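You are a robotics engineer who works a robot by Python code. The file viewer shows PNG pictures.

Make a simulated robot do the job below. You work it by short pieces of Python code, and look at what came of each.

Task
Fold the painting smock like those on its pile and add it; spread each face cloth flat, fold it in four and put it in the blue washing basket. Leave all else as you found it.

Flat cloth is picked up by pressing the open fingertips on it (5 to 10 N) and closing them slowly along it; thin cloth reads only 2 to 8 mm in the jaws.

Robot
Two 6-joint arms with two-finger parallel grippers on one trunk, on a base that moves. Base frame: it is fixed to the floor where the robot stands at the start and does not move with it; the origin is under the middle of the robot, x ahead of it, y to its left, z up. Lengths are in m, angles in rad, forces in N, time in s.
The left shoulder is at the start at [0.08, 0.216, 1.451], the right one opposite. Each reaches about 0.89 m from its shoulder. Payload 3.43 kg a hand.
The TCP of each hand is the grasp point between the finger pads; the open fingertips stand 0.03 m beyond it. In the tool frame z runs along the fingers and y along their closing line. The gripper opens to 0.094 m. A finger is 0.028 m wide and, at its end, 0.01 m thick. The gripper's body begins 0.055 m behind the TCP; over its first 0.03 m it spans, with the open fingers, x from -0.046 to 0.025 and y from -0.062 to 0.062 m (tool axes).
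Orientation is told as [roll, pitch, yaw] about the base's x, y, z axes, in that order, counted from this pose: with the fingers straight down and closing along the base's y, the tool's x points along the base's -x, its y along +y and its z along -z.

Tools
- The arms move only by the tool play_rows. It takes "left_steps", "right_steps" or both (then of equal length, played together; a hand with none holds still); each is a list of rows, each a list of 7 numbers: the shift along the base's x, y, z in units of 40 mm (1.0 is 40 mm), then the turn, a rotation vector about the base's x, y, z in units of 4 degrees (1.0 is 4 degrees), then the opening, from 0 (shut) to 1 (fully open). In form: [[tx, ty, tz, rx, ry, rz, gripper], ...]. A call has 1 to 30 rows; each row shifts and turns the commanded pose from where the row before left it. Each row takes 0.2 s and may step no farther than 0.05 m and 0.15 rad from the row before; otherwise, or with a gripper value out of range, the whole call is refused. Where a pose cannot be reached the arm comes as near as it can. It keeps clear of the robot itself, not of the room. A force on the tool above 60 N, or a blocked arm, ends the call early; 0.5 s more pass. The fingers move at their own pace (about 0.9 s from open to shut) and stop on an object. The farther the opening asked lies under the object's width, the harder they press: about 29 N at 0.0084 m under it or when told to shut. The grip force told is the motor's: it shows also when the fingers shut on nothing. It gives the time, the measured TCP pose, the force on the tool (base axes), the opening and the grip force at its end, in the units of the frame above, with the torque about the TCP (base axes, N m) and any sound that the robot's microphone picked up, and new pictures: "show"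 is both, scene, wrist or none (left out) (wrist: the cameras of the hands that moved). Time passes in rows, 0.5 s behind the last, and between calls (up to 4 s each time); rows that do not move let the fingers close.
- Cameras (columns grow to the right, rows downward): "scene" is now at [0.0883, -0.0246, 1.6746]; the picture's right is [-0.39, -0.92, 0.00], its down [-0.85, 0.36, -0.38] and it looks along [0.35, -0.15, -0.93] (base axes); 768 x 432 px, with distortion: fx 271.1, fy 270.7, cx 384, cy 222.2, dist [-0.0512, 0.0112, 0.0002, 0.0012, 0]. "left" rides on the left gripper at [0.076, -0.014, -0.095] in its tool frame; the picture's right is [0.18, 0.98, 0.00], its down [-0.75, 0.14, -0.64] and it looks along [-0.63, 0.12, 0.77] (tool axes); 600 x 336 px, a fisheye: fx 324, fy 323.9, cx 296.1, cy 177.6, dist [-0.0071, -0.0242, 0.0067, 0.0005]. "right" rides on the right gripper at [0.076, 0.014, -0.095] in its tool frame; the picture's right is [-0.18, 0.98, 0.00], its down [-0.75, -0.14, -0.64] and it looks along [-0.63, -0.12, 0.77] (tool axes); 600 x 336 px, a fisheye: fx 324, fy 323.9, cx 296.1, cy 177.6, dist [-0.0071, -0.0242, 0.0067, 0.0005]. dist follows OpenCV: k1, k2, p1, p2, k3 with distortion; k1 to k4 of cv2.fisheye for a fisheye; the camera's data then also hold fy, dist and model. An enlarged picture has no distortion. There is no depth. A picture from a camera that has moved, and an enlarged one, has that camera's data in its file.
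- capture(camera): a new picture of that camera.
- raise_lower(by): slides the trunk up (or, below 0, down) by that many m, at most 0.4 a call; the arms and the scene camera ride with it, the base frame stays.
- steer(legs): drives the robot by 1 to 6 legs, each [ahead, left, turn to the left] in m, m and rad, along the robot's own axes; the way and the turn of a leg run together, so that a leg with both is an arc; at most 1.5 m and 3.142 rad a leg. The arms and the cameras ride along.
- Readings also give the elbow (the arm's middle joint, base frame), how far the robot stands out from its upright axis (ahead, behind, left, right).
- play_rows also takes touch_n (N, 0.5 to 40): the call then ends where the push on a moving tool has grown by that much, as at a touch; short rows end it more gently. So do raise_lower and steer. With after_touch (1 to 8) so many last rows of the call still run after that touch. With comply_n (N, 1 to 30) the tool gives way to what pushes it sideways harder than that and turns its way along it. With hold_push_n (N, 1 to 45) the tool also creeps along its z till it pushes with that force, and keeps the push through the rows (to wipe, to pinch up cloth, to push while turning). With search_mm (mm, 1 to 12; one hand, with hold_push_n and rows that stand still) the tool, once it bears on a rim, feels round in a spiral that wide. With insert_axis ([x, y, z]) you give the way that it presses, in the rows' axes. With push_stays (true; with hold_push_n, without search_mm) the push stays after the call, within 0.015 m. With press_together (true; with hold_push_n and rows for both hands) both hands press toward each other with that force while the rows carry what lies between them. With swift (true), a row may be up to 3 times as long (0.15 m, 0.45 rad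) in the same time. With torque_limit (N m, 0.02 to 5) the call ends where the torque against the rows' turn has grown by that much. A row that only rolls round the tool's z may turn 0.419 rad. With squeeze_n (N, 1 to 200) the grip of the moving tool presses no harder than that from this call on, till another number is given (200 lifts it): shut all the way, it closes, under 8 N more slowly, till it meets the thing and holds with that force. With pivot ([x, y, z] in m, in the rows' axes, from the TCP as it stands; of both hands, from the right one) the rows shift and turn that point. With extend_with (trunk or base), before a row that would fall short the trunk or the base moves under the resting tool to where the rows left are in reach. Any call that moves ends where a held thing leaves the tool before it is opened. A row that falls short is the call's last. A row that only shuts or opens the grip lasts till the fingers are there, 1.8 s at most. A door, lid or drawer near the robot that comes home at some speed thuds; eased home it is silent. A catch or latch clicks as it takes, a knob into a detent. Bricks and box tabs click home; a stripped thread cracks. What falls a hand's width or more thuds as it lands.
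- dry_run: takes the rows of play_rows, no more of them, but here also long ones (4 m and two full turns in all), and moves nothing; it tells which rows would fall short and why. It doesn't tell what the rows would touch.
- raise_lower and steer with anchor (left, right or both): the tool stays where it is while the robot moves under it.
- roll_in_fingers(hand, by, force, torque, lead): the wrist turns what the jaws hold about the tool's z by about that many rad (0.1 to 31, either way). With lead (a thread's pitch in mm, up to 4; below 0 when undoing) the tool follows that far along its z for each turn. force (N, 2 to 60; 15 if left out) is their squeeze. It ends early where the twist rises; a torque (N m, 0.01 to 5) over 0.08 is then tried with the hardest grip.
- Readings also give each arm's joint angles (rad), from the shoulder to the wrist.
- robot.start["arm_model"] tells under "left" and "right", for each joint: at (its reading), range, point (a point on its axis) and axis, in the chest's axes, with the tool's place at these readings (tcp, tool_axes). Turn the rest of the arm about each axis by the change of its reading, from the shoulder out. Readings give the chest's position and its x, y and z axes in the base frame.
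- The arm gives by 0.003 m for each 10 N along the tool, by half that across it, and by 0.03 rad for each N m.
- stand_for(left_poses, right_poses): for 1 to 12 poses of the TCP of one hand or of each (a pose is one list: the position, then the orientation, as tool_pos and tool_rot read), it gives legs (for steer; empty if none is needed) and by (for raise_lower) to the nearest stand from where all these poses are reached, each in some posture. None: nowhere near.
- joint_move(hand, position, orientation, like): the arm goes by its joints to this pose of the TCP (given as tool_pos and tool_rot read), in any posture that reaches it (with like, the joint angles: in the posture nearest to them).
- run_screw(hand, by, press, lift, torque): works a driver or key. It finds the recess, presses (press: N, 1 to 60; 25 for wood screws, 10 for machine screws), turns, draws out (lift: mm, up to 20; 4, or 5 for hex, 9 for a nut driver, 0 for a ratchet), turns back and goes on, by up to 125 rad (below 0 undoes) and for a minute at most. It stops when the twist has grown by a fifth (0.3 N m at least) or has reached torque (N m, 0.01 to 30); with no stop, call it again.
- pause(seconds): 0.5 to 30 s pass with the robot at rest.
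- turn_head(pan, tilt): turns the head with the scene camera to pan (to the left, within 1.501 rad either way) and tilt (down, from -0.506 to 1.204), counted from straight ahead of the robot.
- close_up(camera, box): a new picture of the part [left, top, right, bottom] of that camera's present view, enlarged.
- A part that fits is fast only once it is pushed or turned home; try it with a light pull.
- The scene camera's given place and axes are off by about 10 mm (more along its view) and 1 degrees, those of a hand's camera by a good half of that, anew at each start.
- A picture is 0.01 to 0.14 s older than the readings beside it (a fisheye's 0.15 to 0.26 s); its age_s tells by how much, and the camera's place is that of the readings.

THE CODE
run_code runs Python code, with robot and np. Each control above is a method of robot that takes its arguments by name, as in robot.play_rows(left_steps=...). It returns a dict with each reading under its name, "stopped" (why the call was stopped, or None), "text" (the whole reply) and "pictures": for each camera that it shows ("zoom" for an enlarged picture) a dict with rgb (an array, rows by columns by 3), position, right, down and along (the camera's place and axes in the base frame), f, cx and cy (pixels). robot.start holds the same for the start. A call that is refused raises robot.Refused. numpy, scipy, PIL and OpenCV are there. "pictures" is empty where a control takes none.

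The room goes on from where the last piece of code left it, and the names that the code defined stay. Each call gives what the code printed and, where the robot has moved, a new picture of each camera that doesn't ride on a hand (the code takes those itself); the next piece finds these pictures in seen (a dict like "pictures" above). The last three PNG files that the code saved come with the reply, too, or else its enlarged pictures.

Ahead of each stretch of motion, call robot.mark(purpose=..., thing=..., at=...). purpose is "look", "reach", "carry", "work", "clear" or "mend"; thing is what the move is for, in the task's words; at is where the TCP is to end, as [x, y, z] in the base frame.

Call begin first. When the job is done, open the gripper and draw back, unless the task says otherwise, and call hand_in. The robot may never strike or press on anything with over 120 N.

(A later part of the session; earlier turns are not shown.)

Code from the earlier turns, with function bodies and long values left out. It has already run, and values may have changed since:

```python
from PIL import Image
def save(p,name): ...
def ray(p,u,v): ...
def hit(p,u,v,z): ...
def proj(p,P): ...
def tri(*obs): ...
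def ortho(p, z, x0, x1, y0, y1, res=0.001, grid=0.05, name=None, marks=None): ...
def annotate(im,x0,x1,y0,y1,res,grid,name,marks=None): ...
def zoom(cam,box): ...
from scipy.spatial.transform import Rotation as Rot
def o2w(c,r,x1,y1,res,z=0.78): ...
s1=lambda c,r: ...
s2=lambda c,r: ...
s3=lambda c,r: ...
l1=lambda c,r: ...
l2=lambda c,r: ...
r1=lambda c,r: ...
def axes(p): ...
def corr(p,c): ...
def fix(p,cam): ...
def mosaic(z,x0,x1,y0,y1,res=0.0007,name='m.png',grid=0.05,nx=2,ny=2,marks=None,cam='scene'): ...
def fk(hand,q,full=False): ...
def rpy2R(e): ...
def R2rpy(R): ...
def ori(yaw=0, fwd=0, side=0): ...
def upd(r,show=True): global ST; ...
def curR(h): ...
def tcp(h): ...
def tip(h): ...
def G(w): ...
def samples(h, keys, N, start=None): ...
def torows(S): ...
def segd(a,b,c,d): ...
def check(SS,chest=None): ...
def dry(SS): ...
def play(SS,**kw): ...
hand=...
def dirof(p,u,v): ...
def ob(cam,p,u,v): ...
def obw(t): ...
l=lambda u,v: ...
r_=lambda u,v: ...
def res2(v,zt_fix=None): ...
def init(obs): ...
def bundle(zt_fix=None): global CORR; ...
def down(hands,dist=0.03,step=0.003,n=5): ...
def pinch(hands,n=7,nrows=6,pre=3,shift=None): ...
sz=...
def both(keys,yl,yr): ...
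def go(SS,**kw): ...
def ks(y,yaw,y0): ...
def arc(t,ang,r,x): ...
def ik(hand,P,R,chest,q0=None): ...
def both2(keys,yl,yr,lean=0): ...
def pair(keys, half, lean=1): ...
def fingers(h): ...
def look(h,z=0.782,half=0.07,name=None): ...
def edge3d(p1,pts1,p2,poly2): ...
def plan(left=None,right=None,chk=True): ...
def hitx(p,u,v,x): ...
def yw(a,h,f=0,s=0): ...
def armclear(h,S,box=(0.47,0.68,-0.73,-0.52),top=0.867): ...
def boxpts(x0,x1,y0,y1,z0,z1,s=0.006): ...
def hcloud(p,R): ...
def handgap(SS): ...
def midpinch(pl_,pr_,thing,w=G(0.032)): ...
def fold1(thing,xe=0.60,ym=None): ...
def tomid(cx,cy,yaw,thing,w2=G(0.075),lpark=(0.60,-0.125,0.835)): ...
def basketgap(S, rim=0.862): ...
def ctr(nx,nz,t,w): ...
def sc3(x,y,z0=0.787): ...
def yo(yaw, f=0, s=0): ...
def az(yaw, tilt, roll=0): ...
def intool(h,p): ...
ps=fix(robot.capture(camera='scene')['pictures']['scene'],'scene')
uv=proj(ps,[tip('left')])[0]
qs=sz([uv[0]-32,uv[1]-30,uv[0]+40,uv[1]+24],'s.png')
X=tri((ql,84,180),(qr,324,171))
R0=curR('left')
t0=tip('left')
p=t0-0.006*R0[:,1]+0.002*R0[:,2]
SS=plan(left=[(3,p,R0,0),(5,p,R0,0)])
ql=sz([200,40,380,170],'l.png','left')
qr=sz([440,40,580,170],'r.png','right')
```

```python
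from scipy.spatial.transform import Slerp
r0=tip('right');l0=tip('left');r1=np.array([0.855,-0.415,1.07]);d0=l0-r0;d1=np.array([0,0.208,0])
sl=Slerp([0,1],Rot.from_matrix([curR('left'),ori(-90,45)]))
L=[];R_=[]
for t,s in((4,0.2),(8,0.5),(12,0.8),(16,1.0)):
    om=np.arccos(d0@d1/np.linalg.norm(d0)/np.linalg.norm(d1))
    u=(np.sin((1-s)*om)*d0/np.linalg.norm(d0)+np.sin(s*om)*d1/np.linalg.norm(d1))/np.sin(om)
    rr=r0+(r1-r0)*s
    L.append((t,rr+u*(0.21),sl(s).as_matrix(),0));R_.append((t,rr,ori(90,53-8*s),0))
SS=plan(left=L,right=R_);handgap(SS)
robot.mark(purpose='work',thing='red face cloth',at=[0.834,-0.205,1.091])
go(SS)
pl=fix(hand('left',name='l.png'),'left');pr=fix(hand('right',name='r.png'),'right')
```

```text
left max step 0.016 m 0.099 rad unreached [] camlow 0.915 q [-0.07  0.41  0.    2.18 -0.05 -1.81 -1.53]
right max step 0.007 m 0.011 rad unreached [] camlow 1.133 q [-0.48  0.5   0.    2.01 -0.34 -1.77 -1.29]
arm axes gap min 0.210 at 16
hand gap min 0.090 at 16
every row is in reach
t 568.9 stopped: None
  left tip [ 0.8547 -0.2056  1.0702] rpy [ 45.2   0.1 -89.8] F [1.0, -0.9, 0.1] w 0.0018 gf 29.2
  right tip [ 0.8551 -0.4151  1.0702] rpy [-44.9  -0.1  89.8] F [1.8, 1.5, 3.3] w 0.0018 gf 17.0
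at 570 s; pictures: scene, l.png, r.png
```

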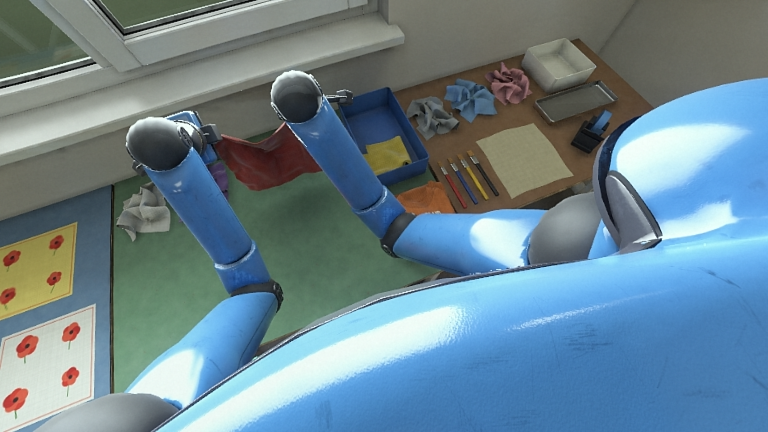

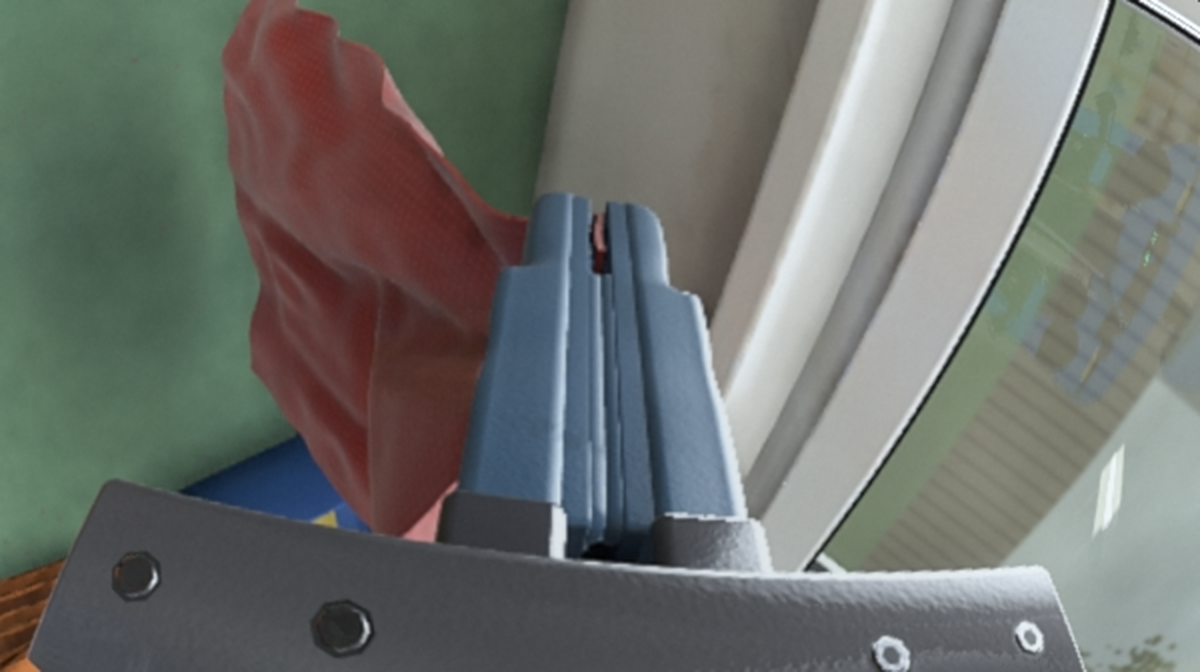

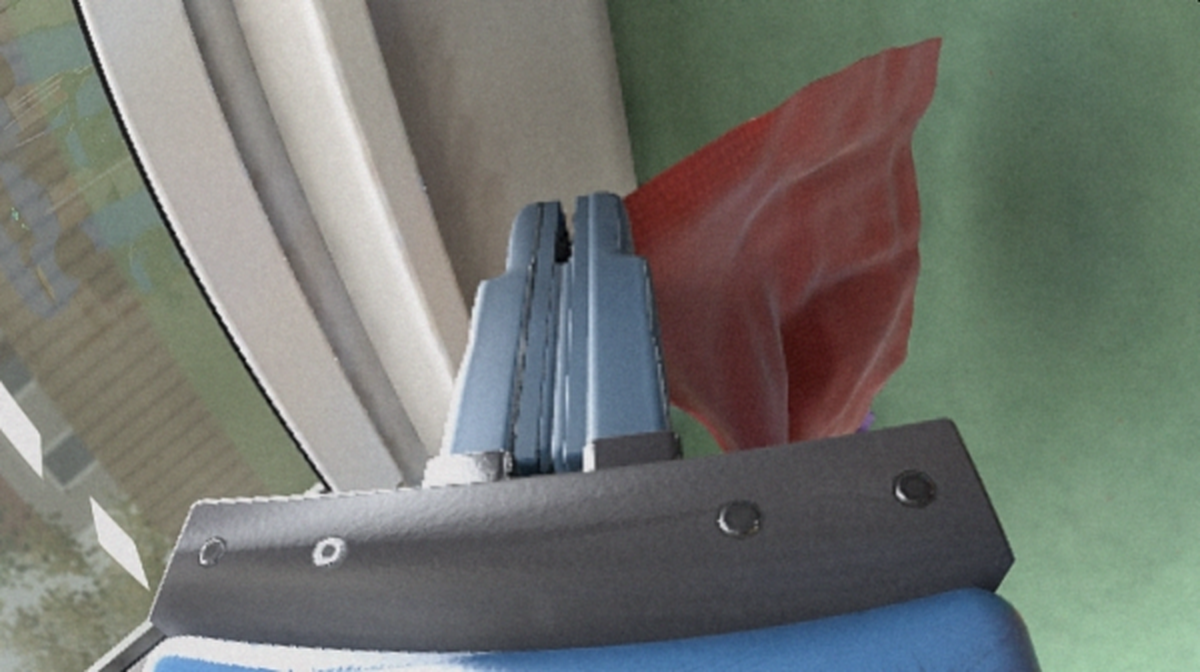

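```python
qs=sz([195,100,345,205],'s.png')
pl=fix(hand('left',name='l.png'),'left');pr=fix(hand('right',name='r.png'),'right')
print(proj(qs,[tip('left'),tip('right')]))
```

```text
[[136.72465053 157.52905305]
 [504.45365289  38.69654465]]
at 570 s; pictures: s.png, l.png, r.png
```

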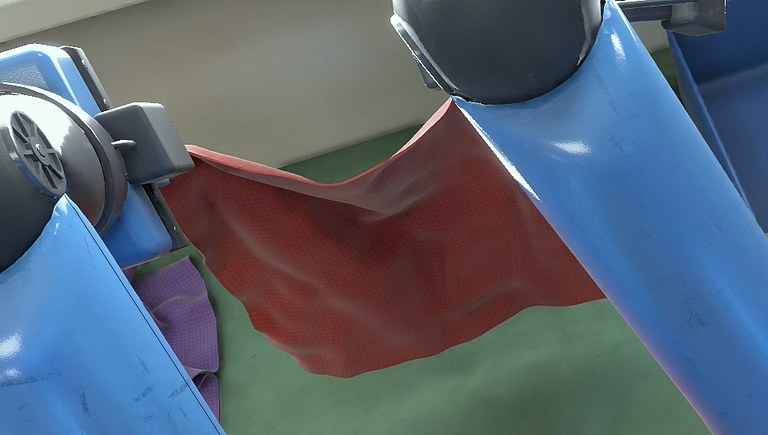

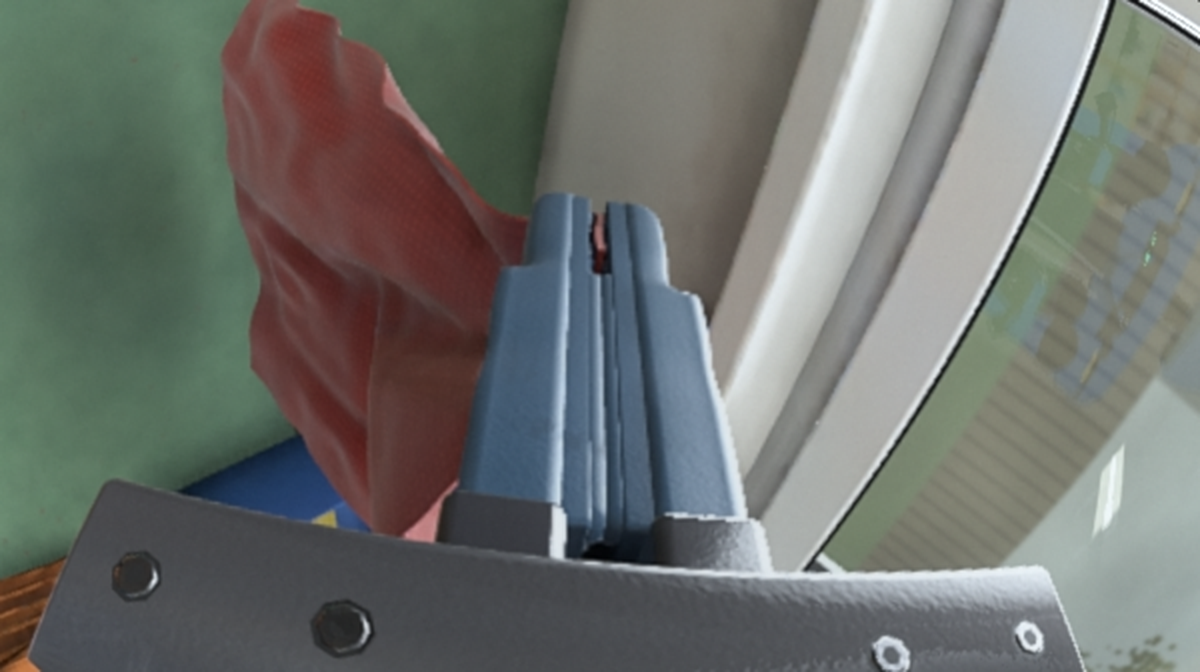

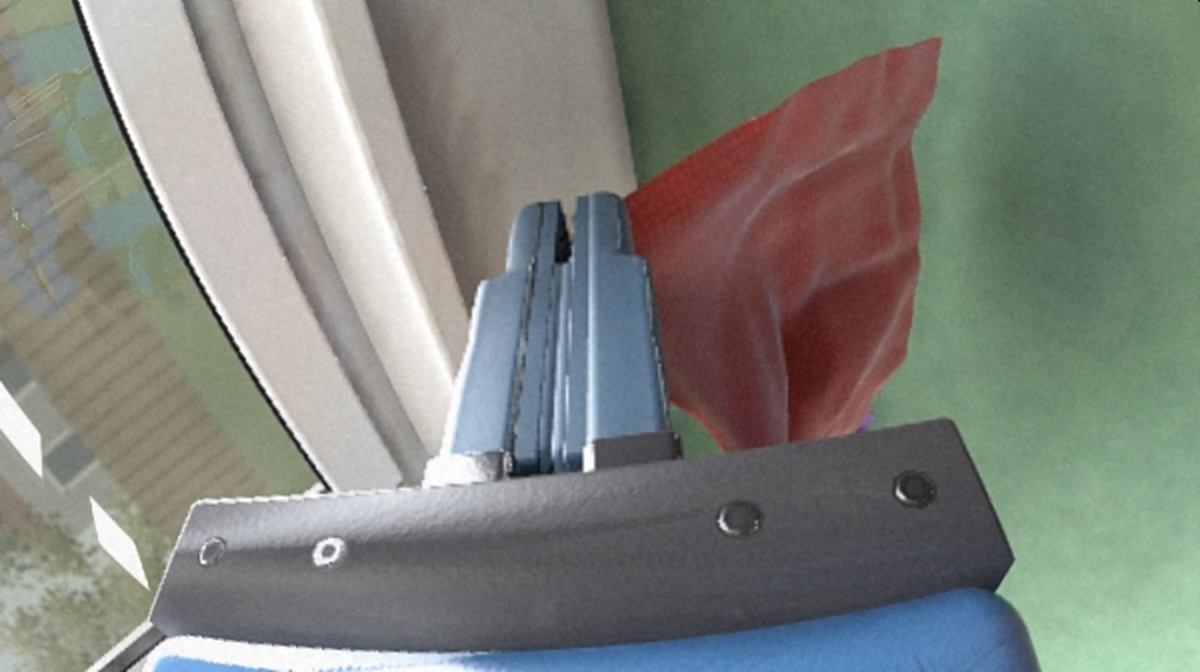

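```python
yl,yr=-0.192,-0.419
SS=plan(**both2([(3,.85,0,1.04,45,0),(8,.772,0,.952,45,0),(13,.672,0,.853,42,0),(16,.612,0,.818,40,0),(19,.578,0,.815,39,0)],yl,yr,0))
robot.mark(purpose='work',thing='red face cloth',at=[0.559,yr,0.838])
go(SS)
im,zz=mosaic(0.782,0.50,0.92,-0.50,-0.10,0.0006,'m.png',0.05)
pl=fix(hand('left',name='l.png'),'left');pr=fix(hand('right',name='r.png'),'right')
```

```text
left max step 0.029 m 0.014 rad unreached [] camlow 0.887 q [-0.1  -0.69  0.    2.38 -0.08 -1.01 -1.45]
right max step 0.029 m 0.014 rad unreached [] camlow 0.887 q [-1.02 -0.36  0.    2.2  -0.57 -1.46 -0.59]
arm axes gap min 0.208 at 0
every row is in reach
t 574.5 stopped: None
  left tip [ 0.5784 -0.1912  0.8157] rpy [ 38.9  -0.4 -90. ] F [0.8, -0.1, -1.2] w 0.0018 gf 28.7
  right tip [ 0.5776 -0.4192  0.8154] rpy [-39.1  -0.2  90.4] F [1.4, 0.1, 1.0] w 0.0018 gf 16.1
at 575 s; pictures: scene, m.png, l.png, r.png
```

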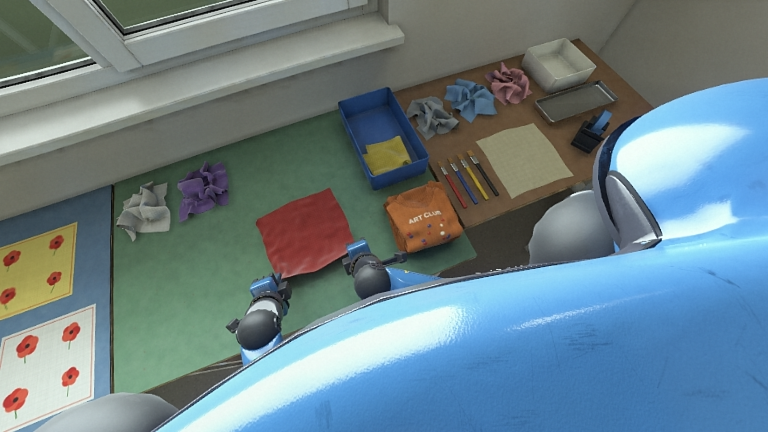

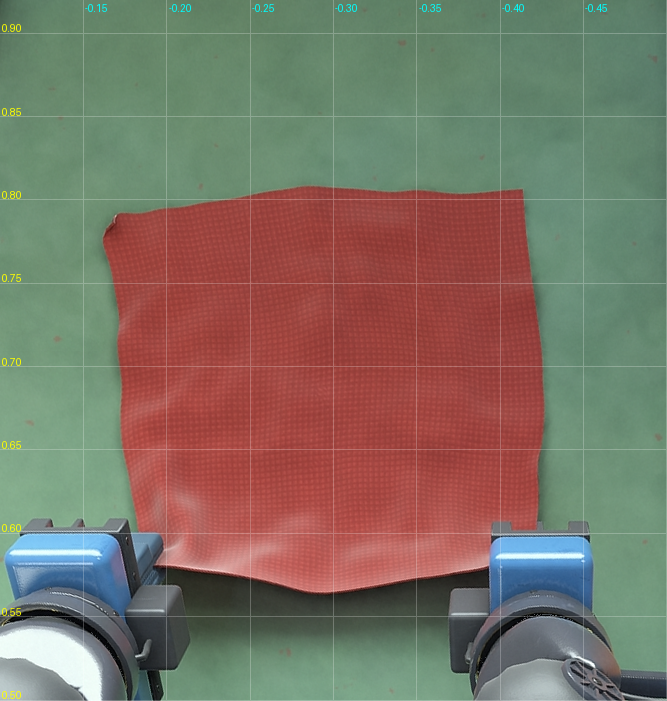

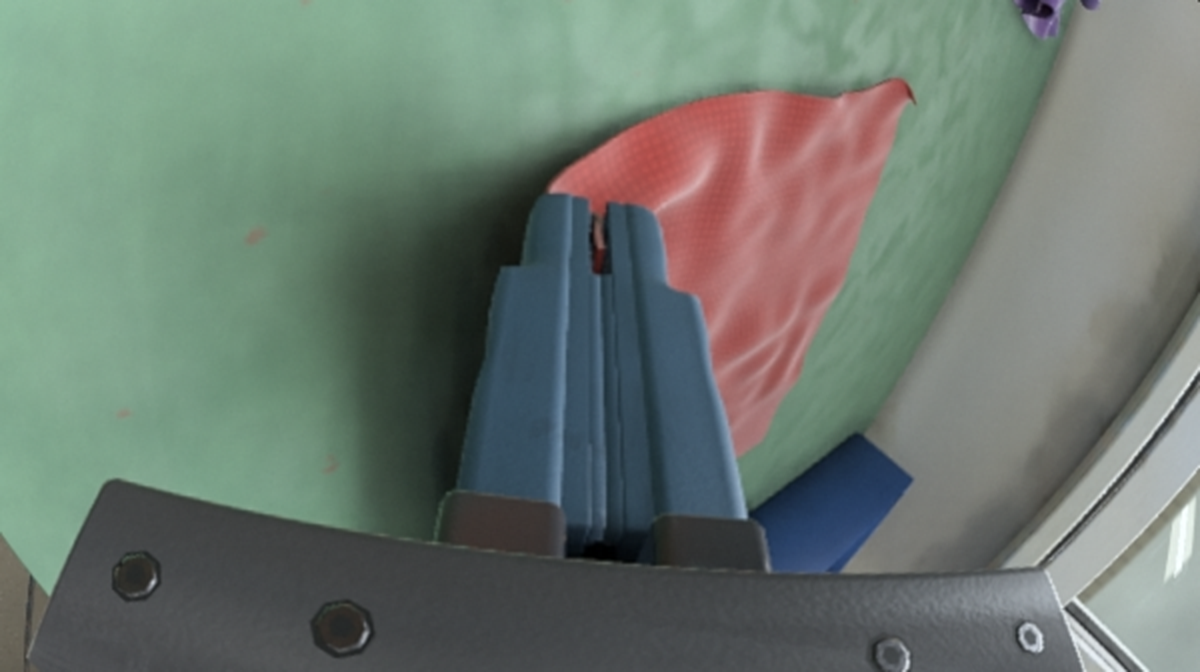

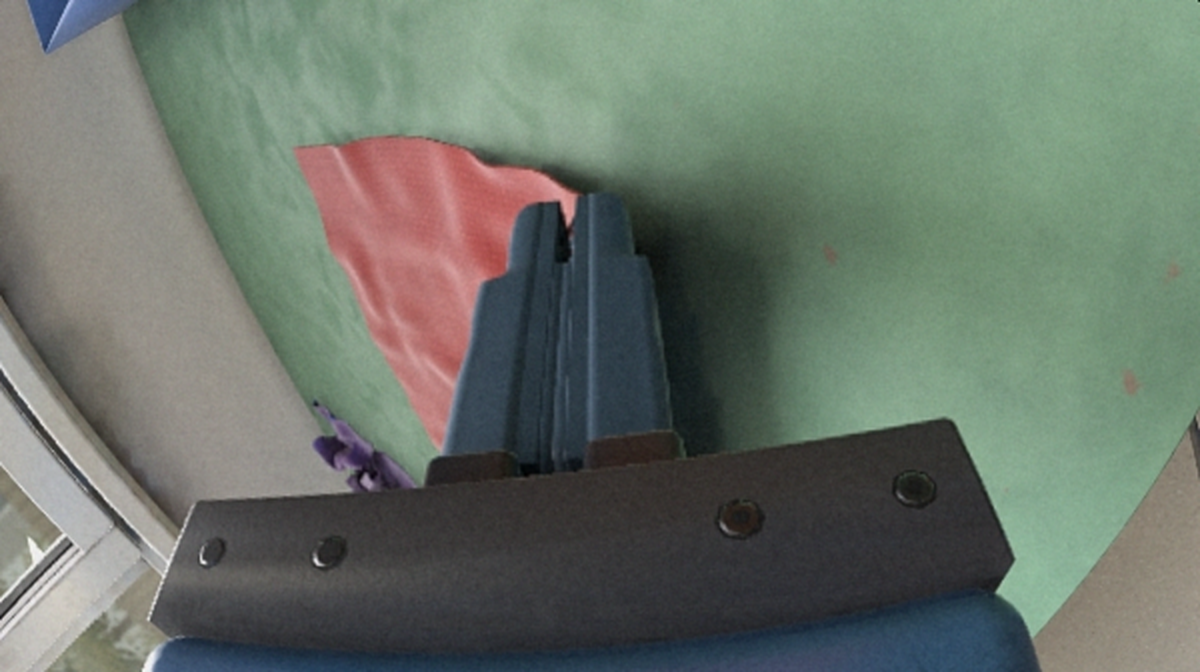

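```python
w=G(0.022)
SS=plan(left=[(3,[0.574,yl+0.002,0.813],ori(-90,38),w),(7,[0.546,yl+0.002,0.815],ori(-90,31),w)],right=[(3,[0.574,yr-0.002,0.813],ori(90,38),w),(7,[0.546,yr-0.002,0.815],ori(90,31),w)])
robot.mark(purpose='clear',thing='red face cloth',at=[0.531,yr,0.84])
go(SS)
im,zz=mosaic(0.782,0.50,0.86,-0.48,-0.12,0.0005,'m.png',0.05)
ql=sz([410,15,490,80],'l.png','left')
uv=proj(ps,[[0.79,-0.17,0.785]])[0]
qs=sz([uv[0]-24,uv[1]-16,uv[0]+24,uv[1]+16],'s.png')
```

```text
left max step 0.009 m 0.041 rad unreached [] camlow 0.886 q [-0.09 -0.71  0.    2.44 -0.05 -1.19 -1.47]
right max step 0.009 m 0.041 rad unreached [] camlow 0.886 q [-1.04 -0.36  0.    2.26 -0.46 -1.6  -0.62]
arm axes gap min 0.229 at 0
every row is in reach
t 576.3 stopped: None
  left tip [ 0.5457 -0.1902  0.815 ] rpy [ 31.3   0.3 -90. ] F [2.0, -1.5, -0.8] w 0.0216 gf 0.0
  right tip [ 0.546  -0.4203  0.8144] rpy [-30.8   0.1  90. ] F [1.5, 1.4, 1.0] w 0.0216 gf 0.0
at 576 s; pictures: scene, m.png, l.png, s.png
```

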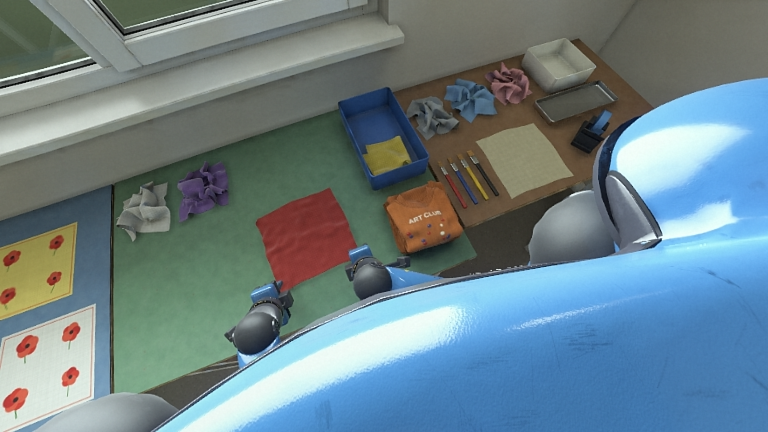

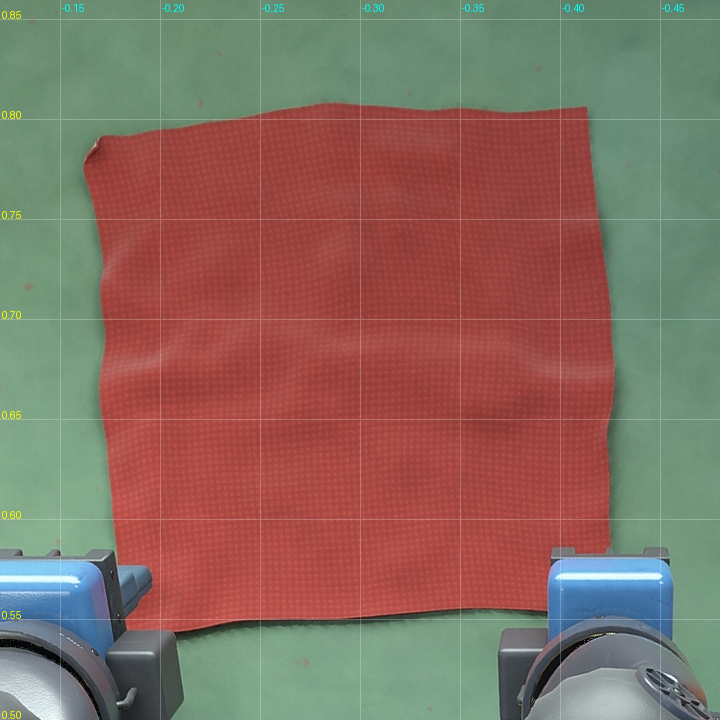

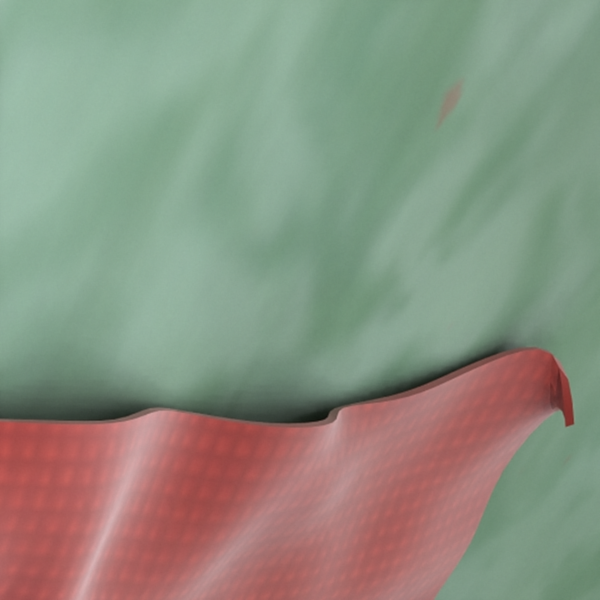

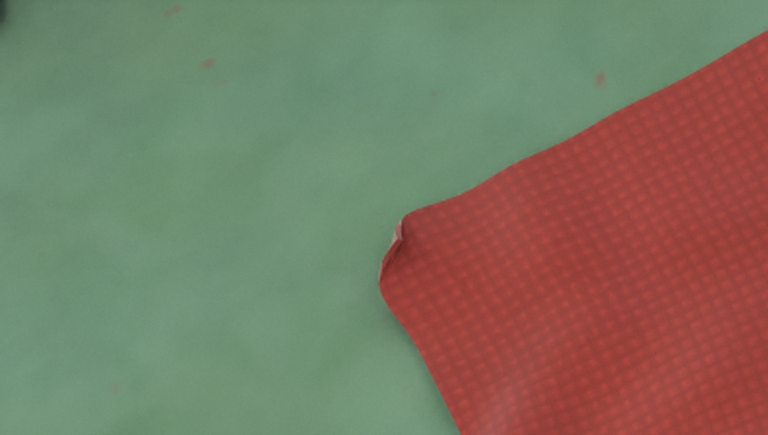

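```python
pl=fix(hand('left'),'left');pr=fix(hand('right'),'right')
ortho(pl,0.782,0.50,0.84,-0.30,-0.12,0.0005,0.02,'ol.png');ortho(pr,0.782,0.50,0.84,-0.50,-0.32,0.0005,0.02,'or.png')
a=Image.open('ol.png');b=Image.open('or.png');c=Image.new('RGB',(a.width+b.width,a.height));c.paste(a,(0,0));c.paste(b,(a.width,0));c.save('c.png')
import os;os.remove('ol.png');os.remove('or.png')
```

```text
at 576 s; pictures: c.png
```

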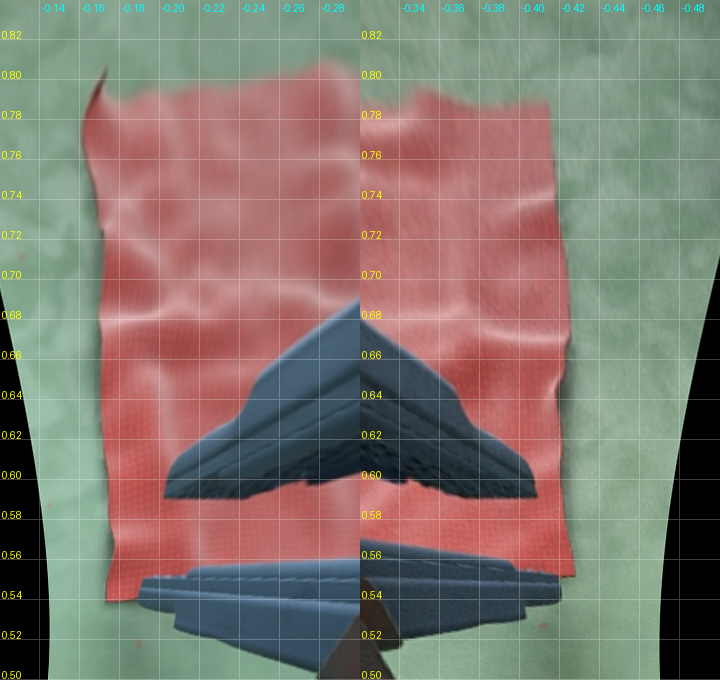

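```python
midpinch((0.667,-0.187),(0.678,-0.407),'red face cloth')
ql=sz([200,40,400,170],'l.png','left');qr=sz([200,40,400,170],'r.png','right')
```

```text
left max step 0.022 m 0.089 rad unreached [] camlow 0.884 q [-0.02  0.02  0.    1.92  0.   -1.94 -1.5 ]
right max step 0.024 m 0.087 rad unreached [] camlow 0.884 q [-0.51  0.19  0.    1.71  0.   -1.9  -1.11]
arm axes gap min 0.220 at 8
every row is in reach
t 579.3 stopped: None
  left tip [ 0.6673 -0.1869  0.7841] rpy [ -0.5  -0.2 -87.1] F [1.9, 0.8, 0.5] w 0.0317 gf 0.1
  right tip [ 0.6787 -0.4075  0.7851] rpy [ 0.   0.4 92.8] F [1.5, 0.7, 1.8] w 0.0315 gf 0.1
t 582.5 stopped: None
  left tip [ 0.6671 -0.187   0.7814] rpy [ -0.2   0.  -87. ] F [-1.1, 0.9, 9.2] w 0.0023 gf 29.2
  right tip [ 0.6785 -0.4073  0.7819] rpy [-0.3  0.3 92.8] F [3.0, 0.6, 4.3] w 0.0023 gf 28.6
at 583 s; pictures: scene, l.png, r.png
```

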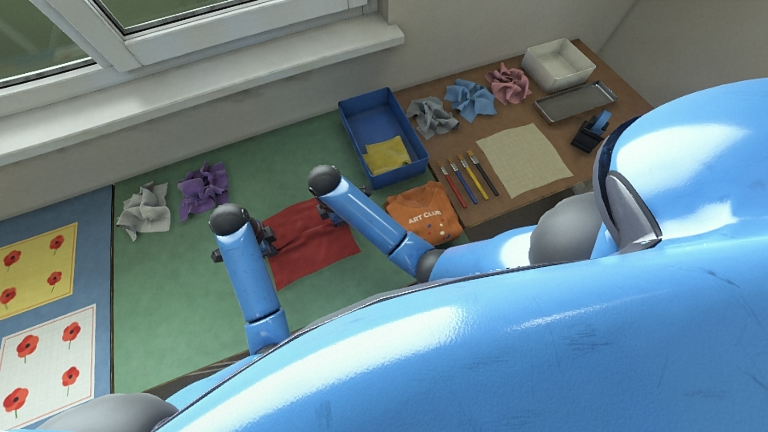

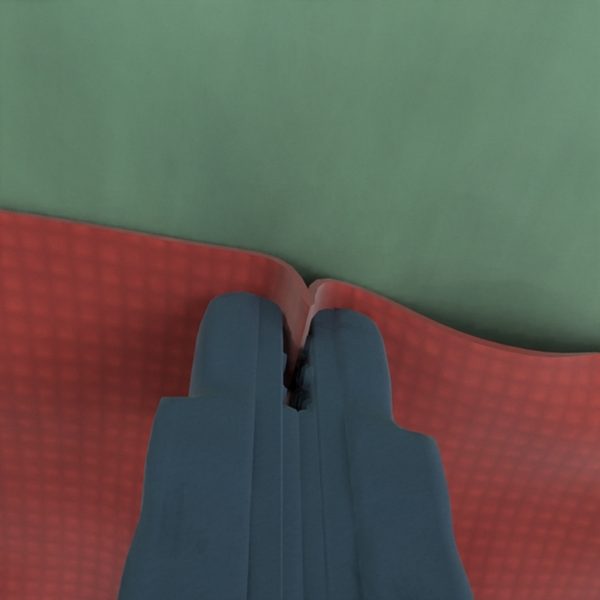

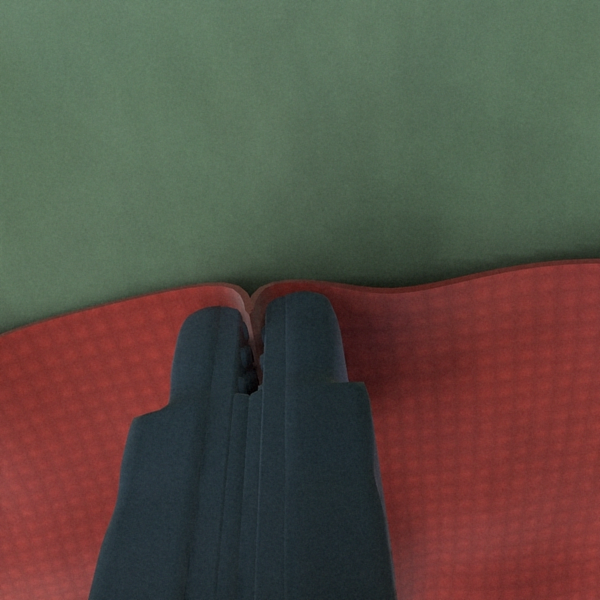

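```python
fold1('red face cloth',xe=0.605)
im,zz=mosaic(0.784,0.52,0.84,-0.48,-0.12,0.0005,'m.png',0.05)
pl=fix(hand('left',name='l.png'),'left');pr=fix(hand('right',name='r.png'),'right')
```

```text
left max step 0.025 m 0.060 rad unreached [] camlow 0.863 q [-0.04 -0.61  0.    2.26 -0.03 -0.96 -1.52]
right max step 0.025 m 0.061 rad unreached [] camlow 0.863 q [-0.96 -0.3   0.    2.07 -0.57 -1.36 -0.61]
arm axes gap min 0.220 at 0
every row is in reach
t 588.1 stopped: None
  left tip [ 0.6042 -0.1857  0.7896] rpy [ 39.8   0.1 -90.1] F [1.0, -0.8, 1.5] w 0.0023 gf 28.9
  right tip [ 0.6045 -0.409   0.7892] rpy [-39.8   0.   90.1] F [3.9, 0.7, -0.1] w 0.0023 gf 29.5
at 588 s; pictures: scene, m.png, l.png, r.png
```

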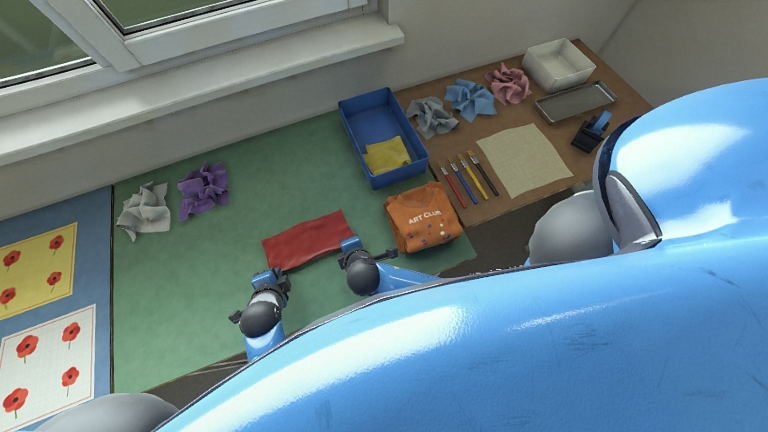

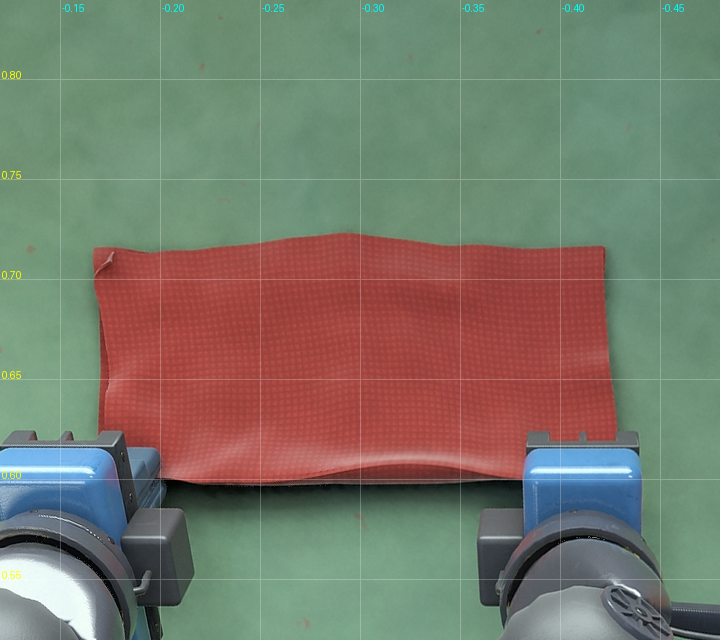

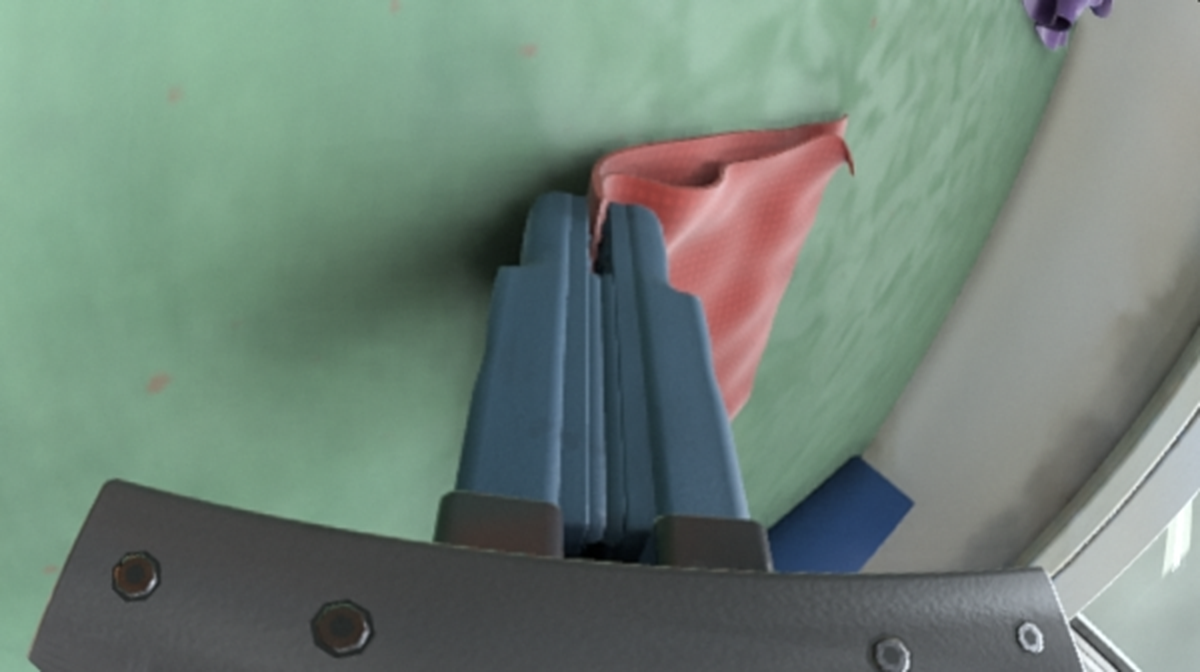

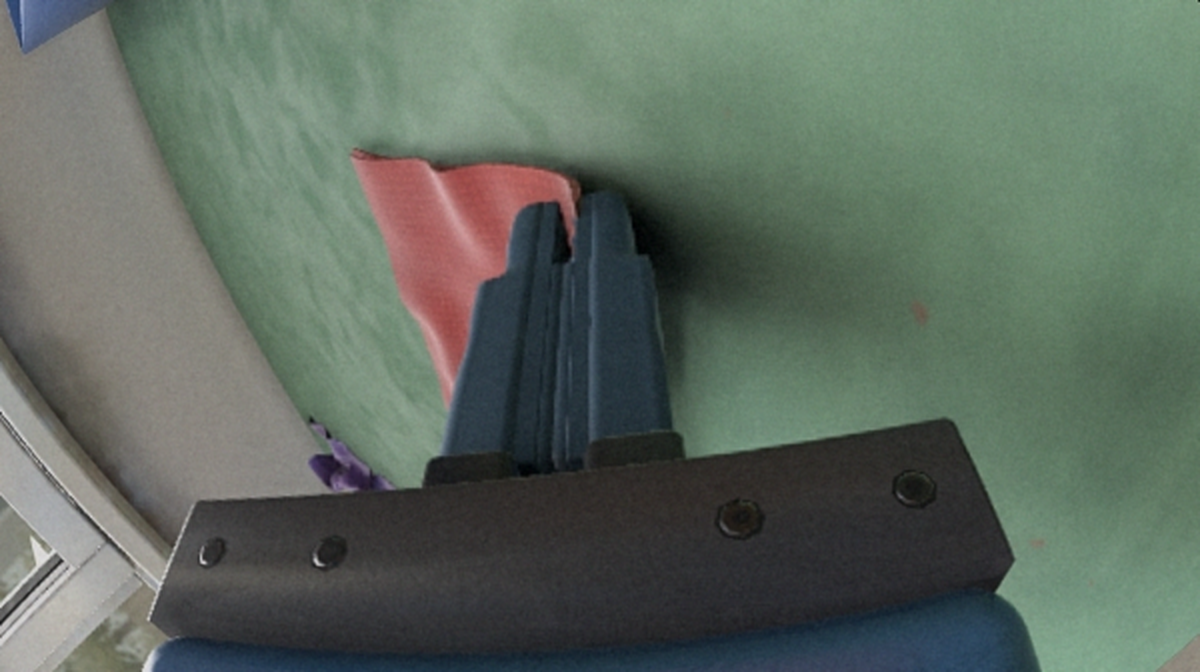

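```python
im,zz=mosaic(0.79,0.72,1.08,-0.76,-0.50,0.0005,'b.png',0.02)
tomid(0.656,-0.2955,0,'red face cloth')
im,zz=mosaic(0.784,0.52,0.84,-0.48,-0.12,0.0005,'m.png',0.05)
p=look('right',z=0.785,half=0.10)
```

```text
left max step 0.012 m 0.058 rad unreached [] camlow 0.861 q [ 0.26 -0.34  0.    2.38  0.09 -1.69 -1.8 ]
right max step 0.019 m 0.145 rad unreached [] camlow 0.860 q [-0.74  0.32  0.    1.53  0.   -1.85  0.74]
arm axes gap min 0.189 at 18
hand gap min 0.063 at 19
every row is in reach
t 592.6 stopped: None
  left tip [ 0.6002 -0.125   0.8349] rpy [ 20.1   0.  -89.7] F [0.0, -1.2, 0.6] w 0.0304 gf 0.0
  right tip [ 0.6563 -0.2955  0.7875] rpy [ 0.   0.1 -0.3] F [0.9, 0.3, 1.8] w 0.0754 gf 0.0
at 593 s; pictures: scene, b.png, m.png, or.png
```

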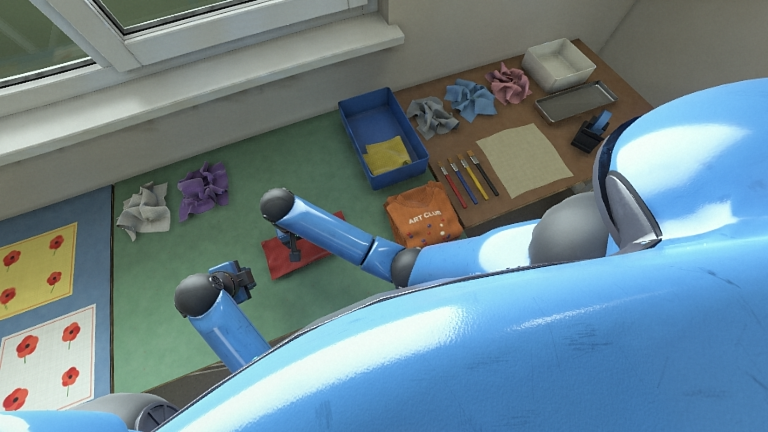

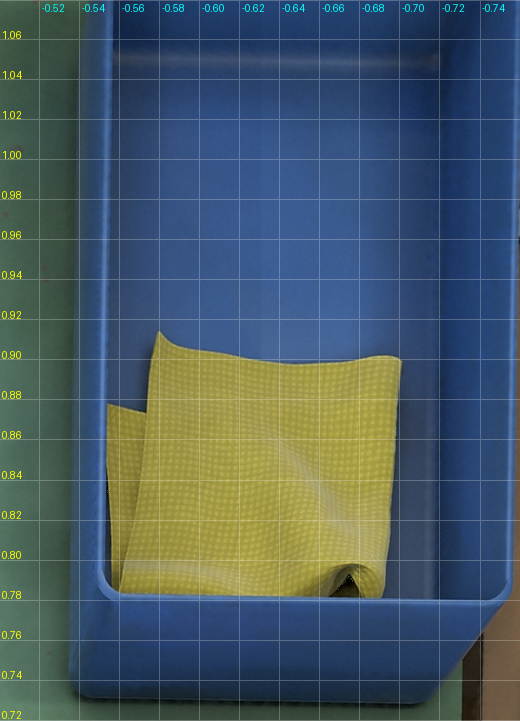

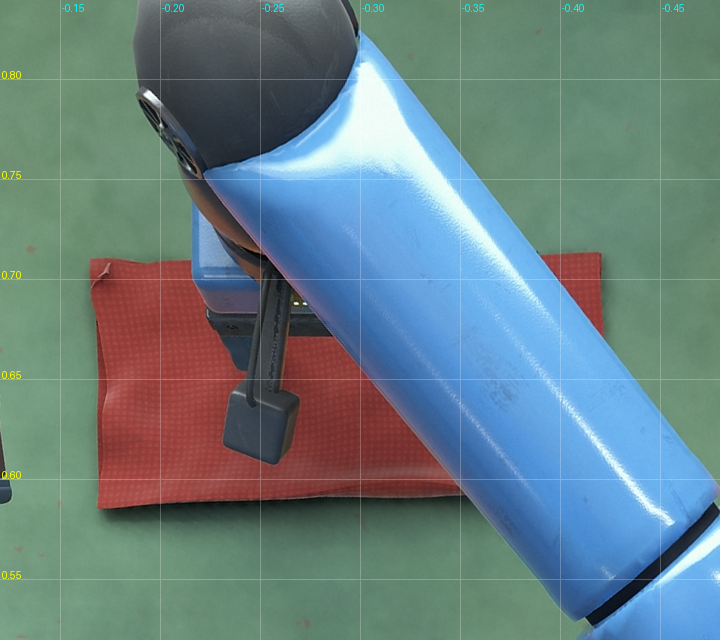

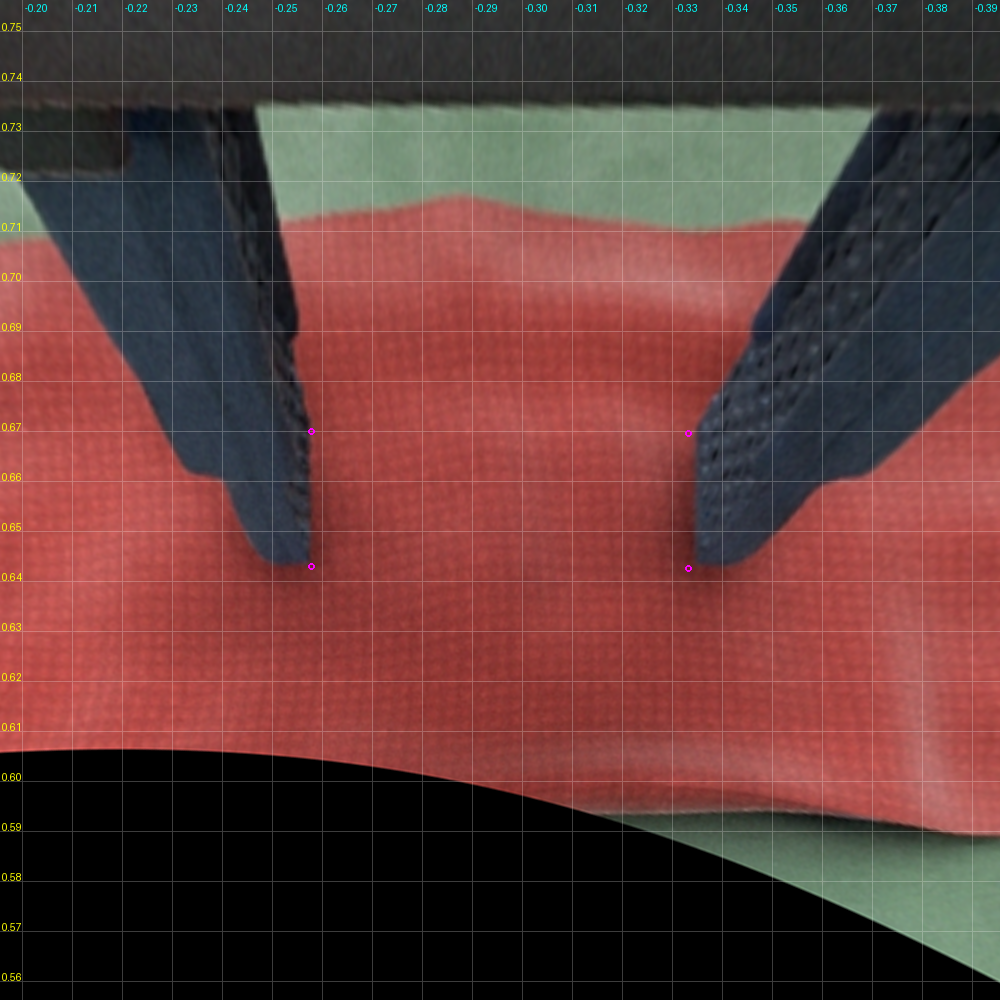

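```python
robot.mark(purpose='work',thing='red face cloth',at=[0.655,-0.295,0.812])
pinch(['right'],n=9,nrows=9,pre=2)
im,zz=mosaic(0.784,0.52,0.84,-0.48,-0.12,0.0005,'m.png',0.05)
pr=fix(hand('right',name='r.png'),'right');pl=fix(hand('left',name='l.png'),'left')
```

```text
t 596.9 stopped: None
  left tip [ 0.5997 -0.125   0.8352] rpy [ 20.1   0.  -89.7] F [0.3, -0.6, 0.0] w 0.0304 gf 0.1
  right tip [ 0.6566 -0.2951  0.7823] rpy [ 0.3 -0.2 -0.3] F [0.1, 1.8, 9.2] w 0.0031 gf 29.0
at 597 s; pictures: scene, m.png, r.png, l.png
```

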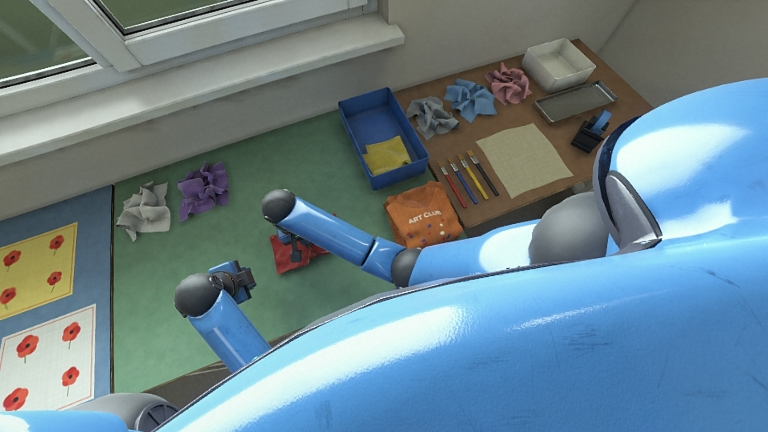

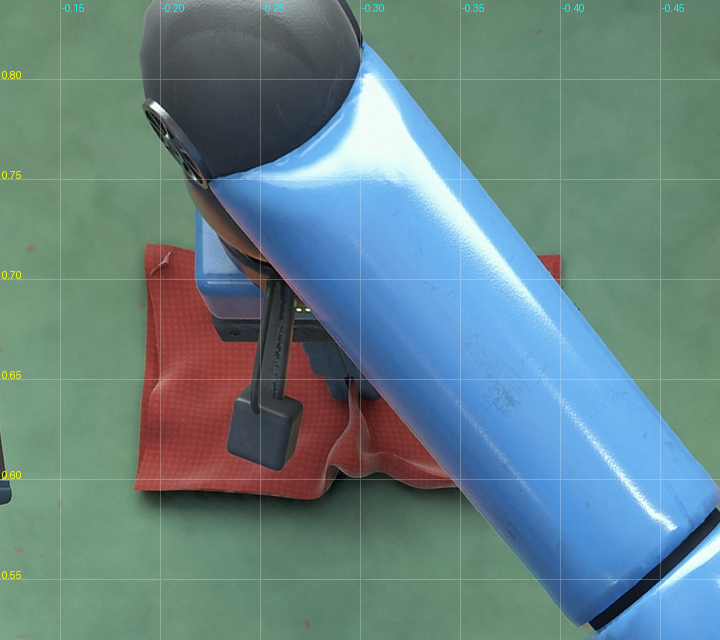

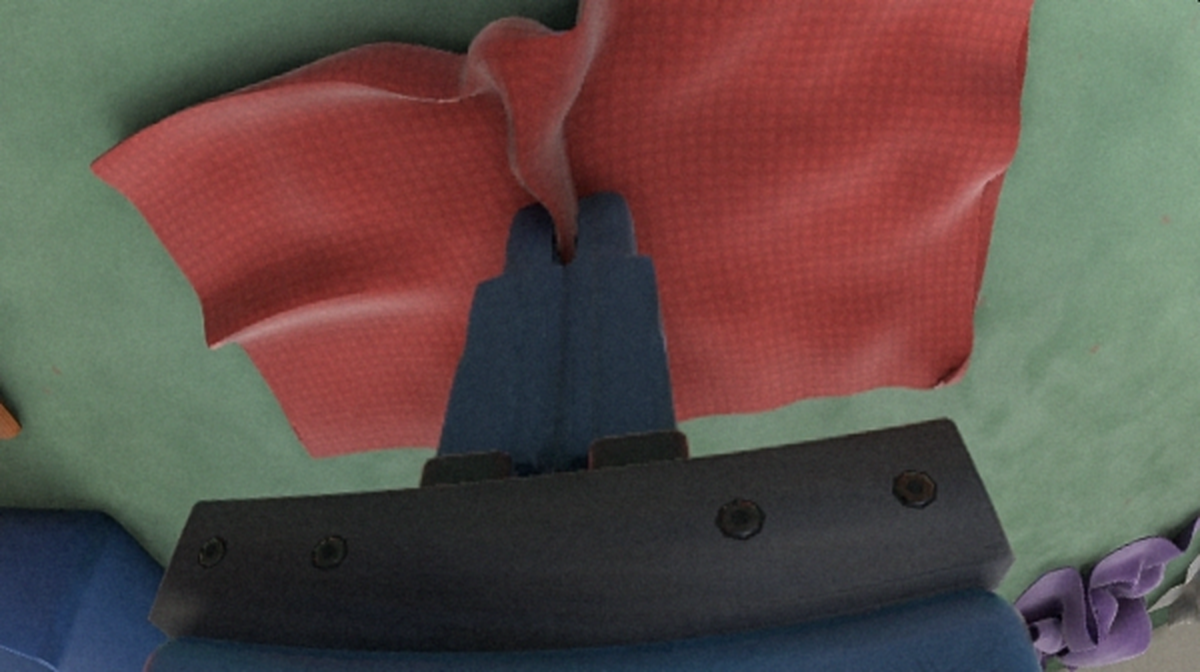

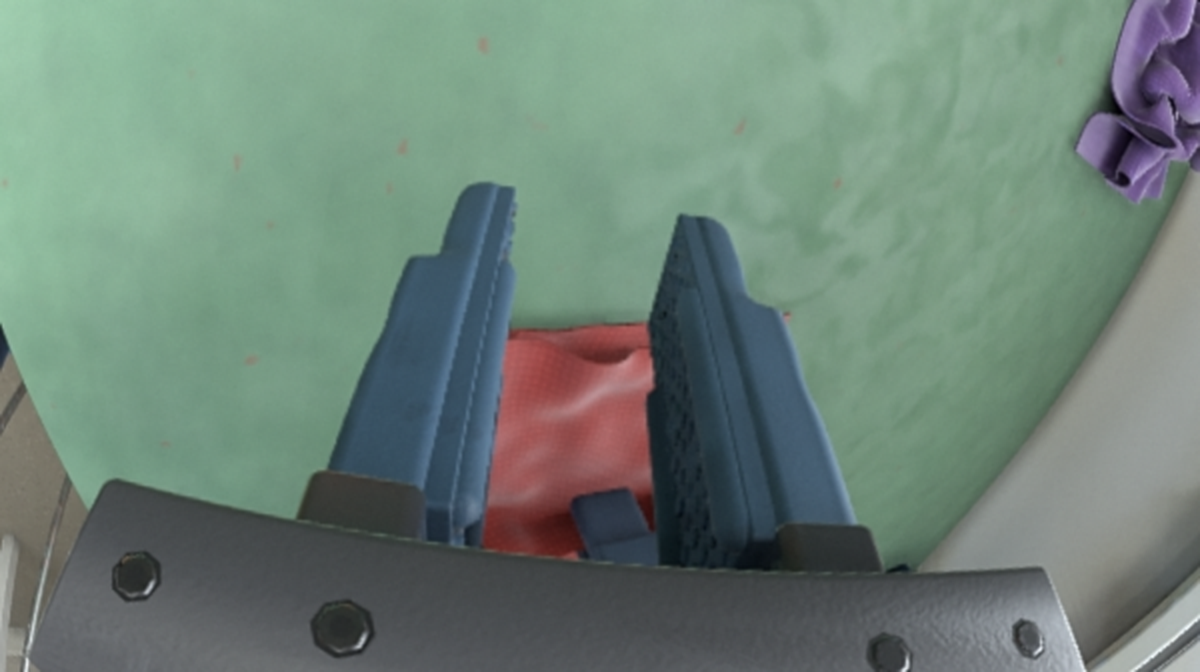

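```python
SS=plan(right=[(3,[0.659,-0.297,0.812],ori(0,5),0),(6,[0.672,-0.303,0.85],ori(0,11),0)])
robot.mark(purpose='carry',thing='red face cloth',at=[0.96,-0.665,0.83])
go(SS)
pr=fix(hand('right',name='r.png'),'right');pl=fix(hand('left',name='l.png'),'left')
uv=proj(ps,[[0.66,-0.30,0.81]])[0]
qs=sz([uv[0]-48,uv[1]-32,uv[0]+48,uv[1]+32],'s.png')
```

```text
left max step 0.000 m 0.000 rad unreached [] camlow 0.928 q [ 0.26 -0.34  0.    2.38  0.09 -1.69 -1.8 ]
right max step 0.017 m 0.044 rad unreached [] camlow 0.882 q [-0.77  0.3   0.    1.75 -0.14 -1.91  0.72]
arm axes gap min 0.189 at 3
every row is in reach
t 598.6 stopped: None
  left tip [ 0.6003 -0.1249  0.8349] rpy [ 20.1   0.  -89.7] F [-0.3, -1.2, -0.5] w 0.0304 gf 0.0
  right tip [ 0.6717 -0.3034  0.8453] rpy [ -0.4 -10.8   0.2] F [2.2, 1.1, 0.0] w 0.0031 gf 28.9
at 599 s; pictures: scene, r.png, l.png, s.png
```

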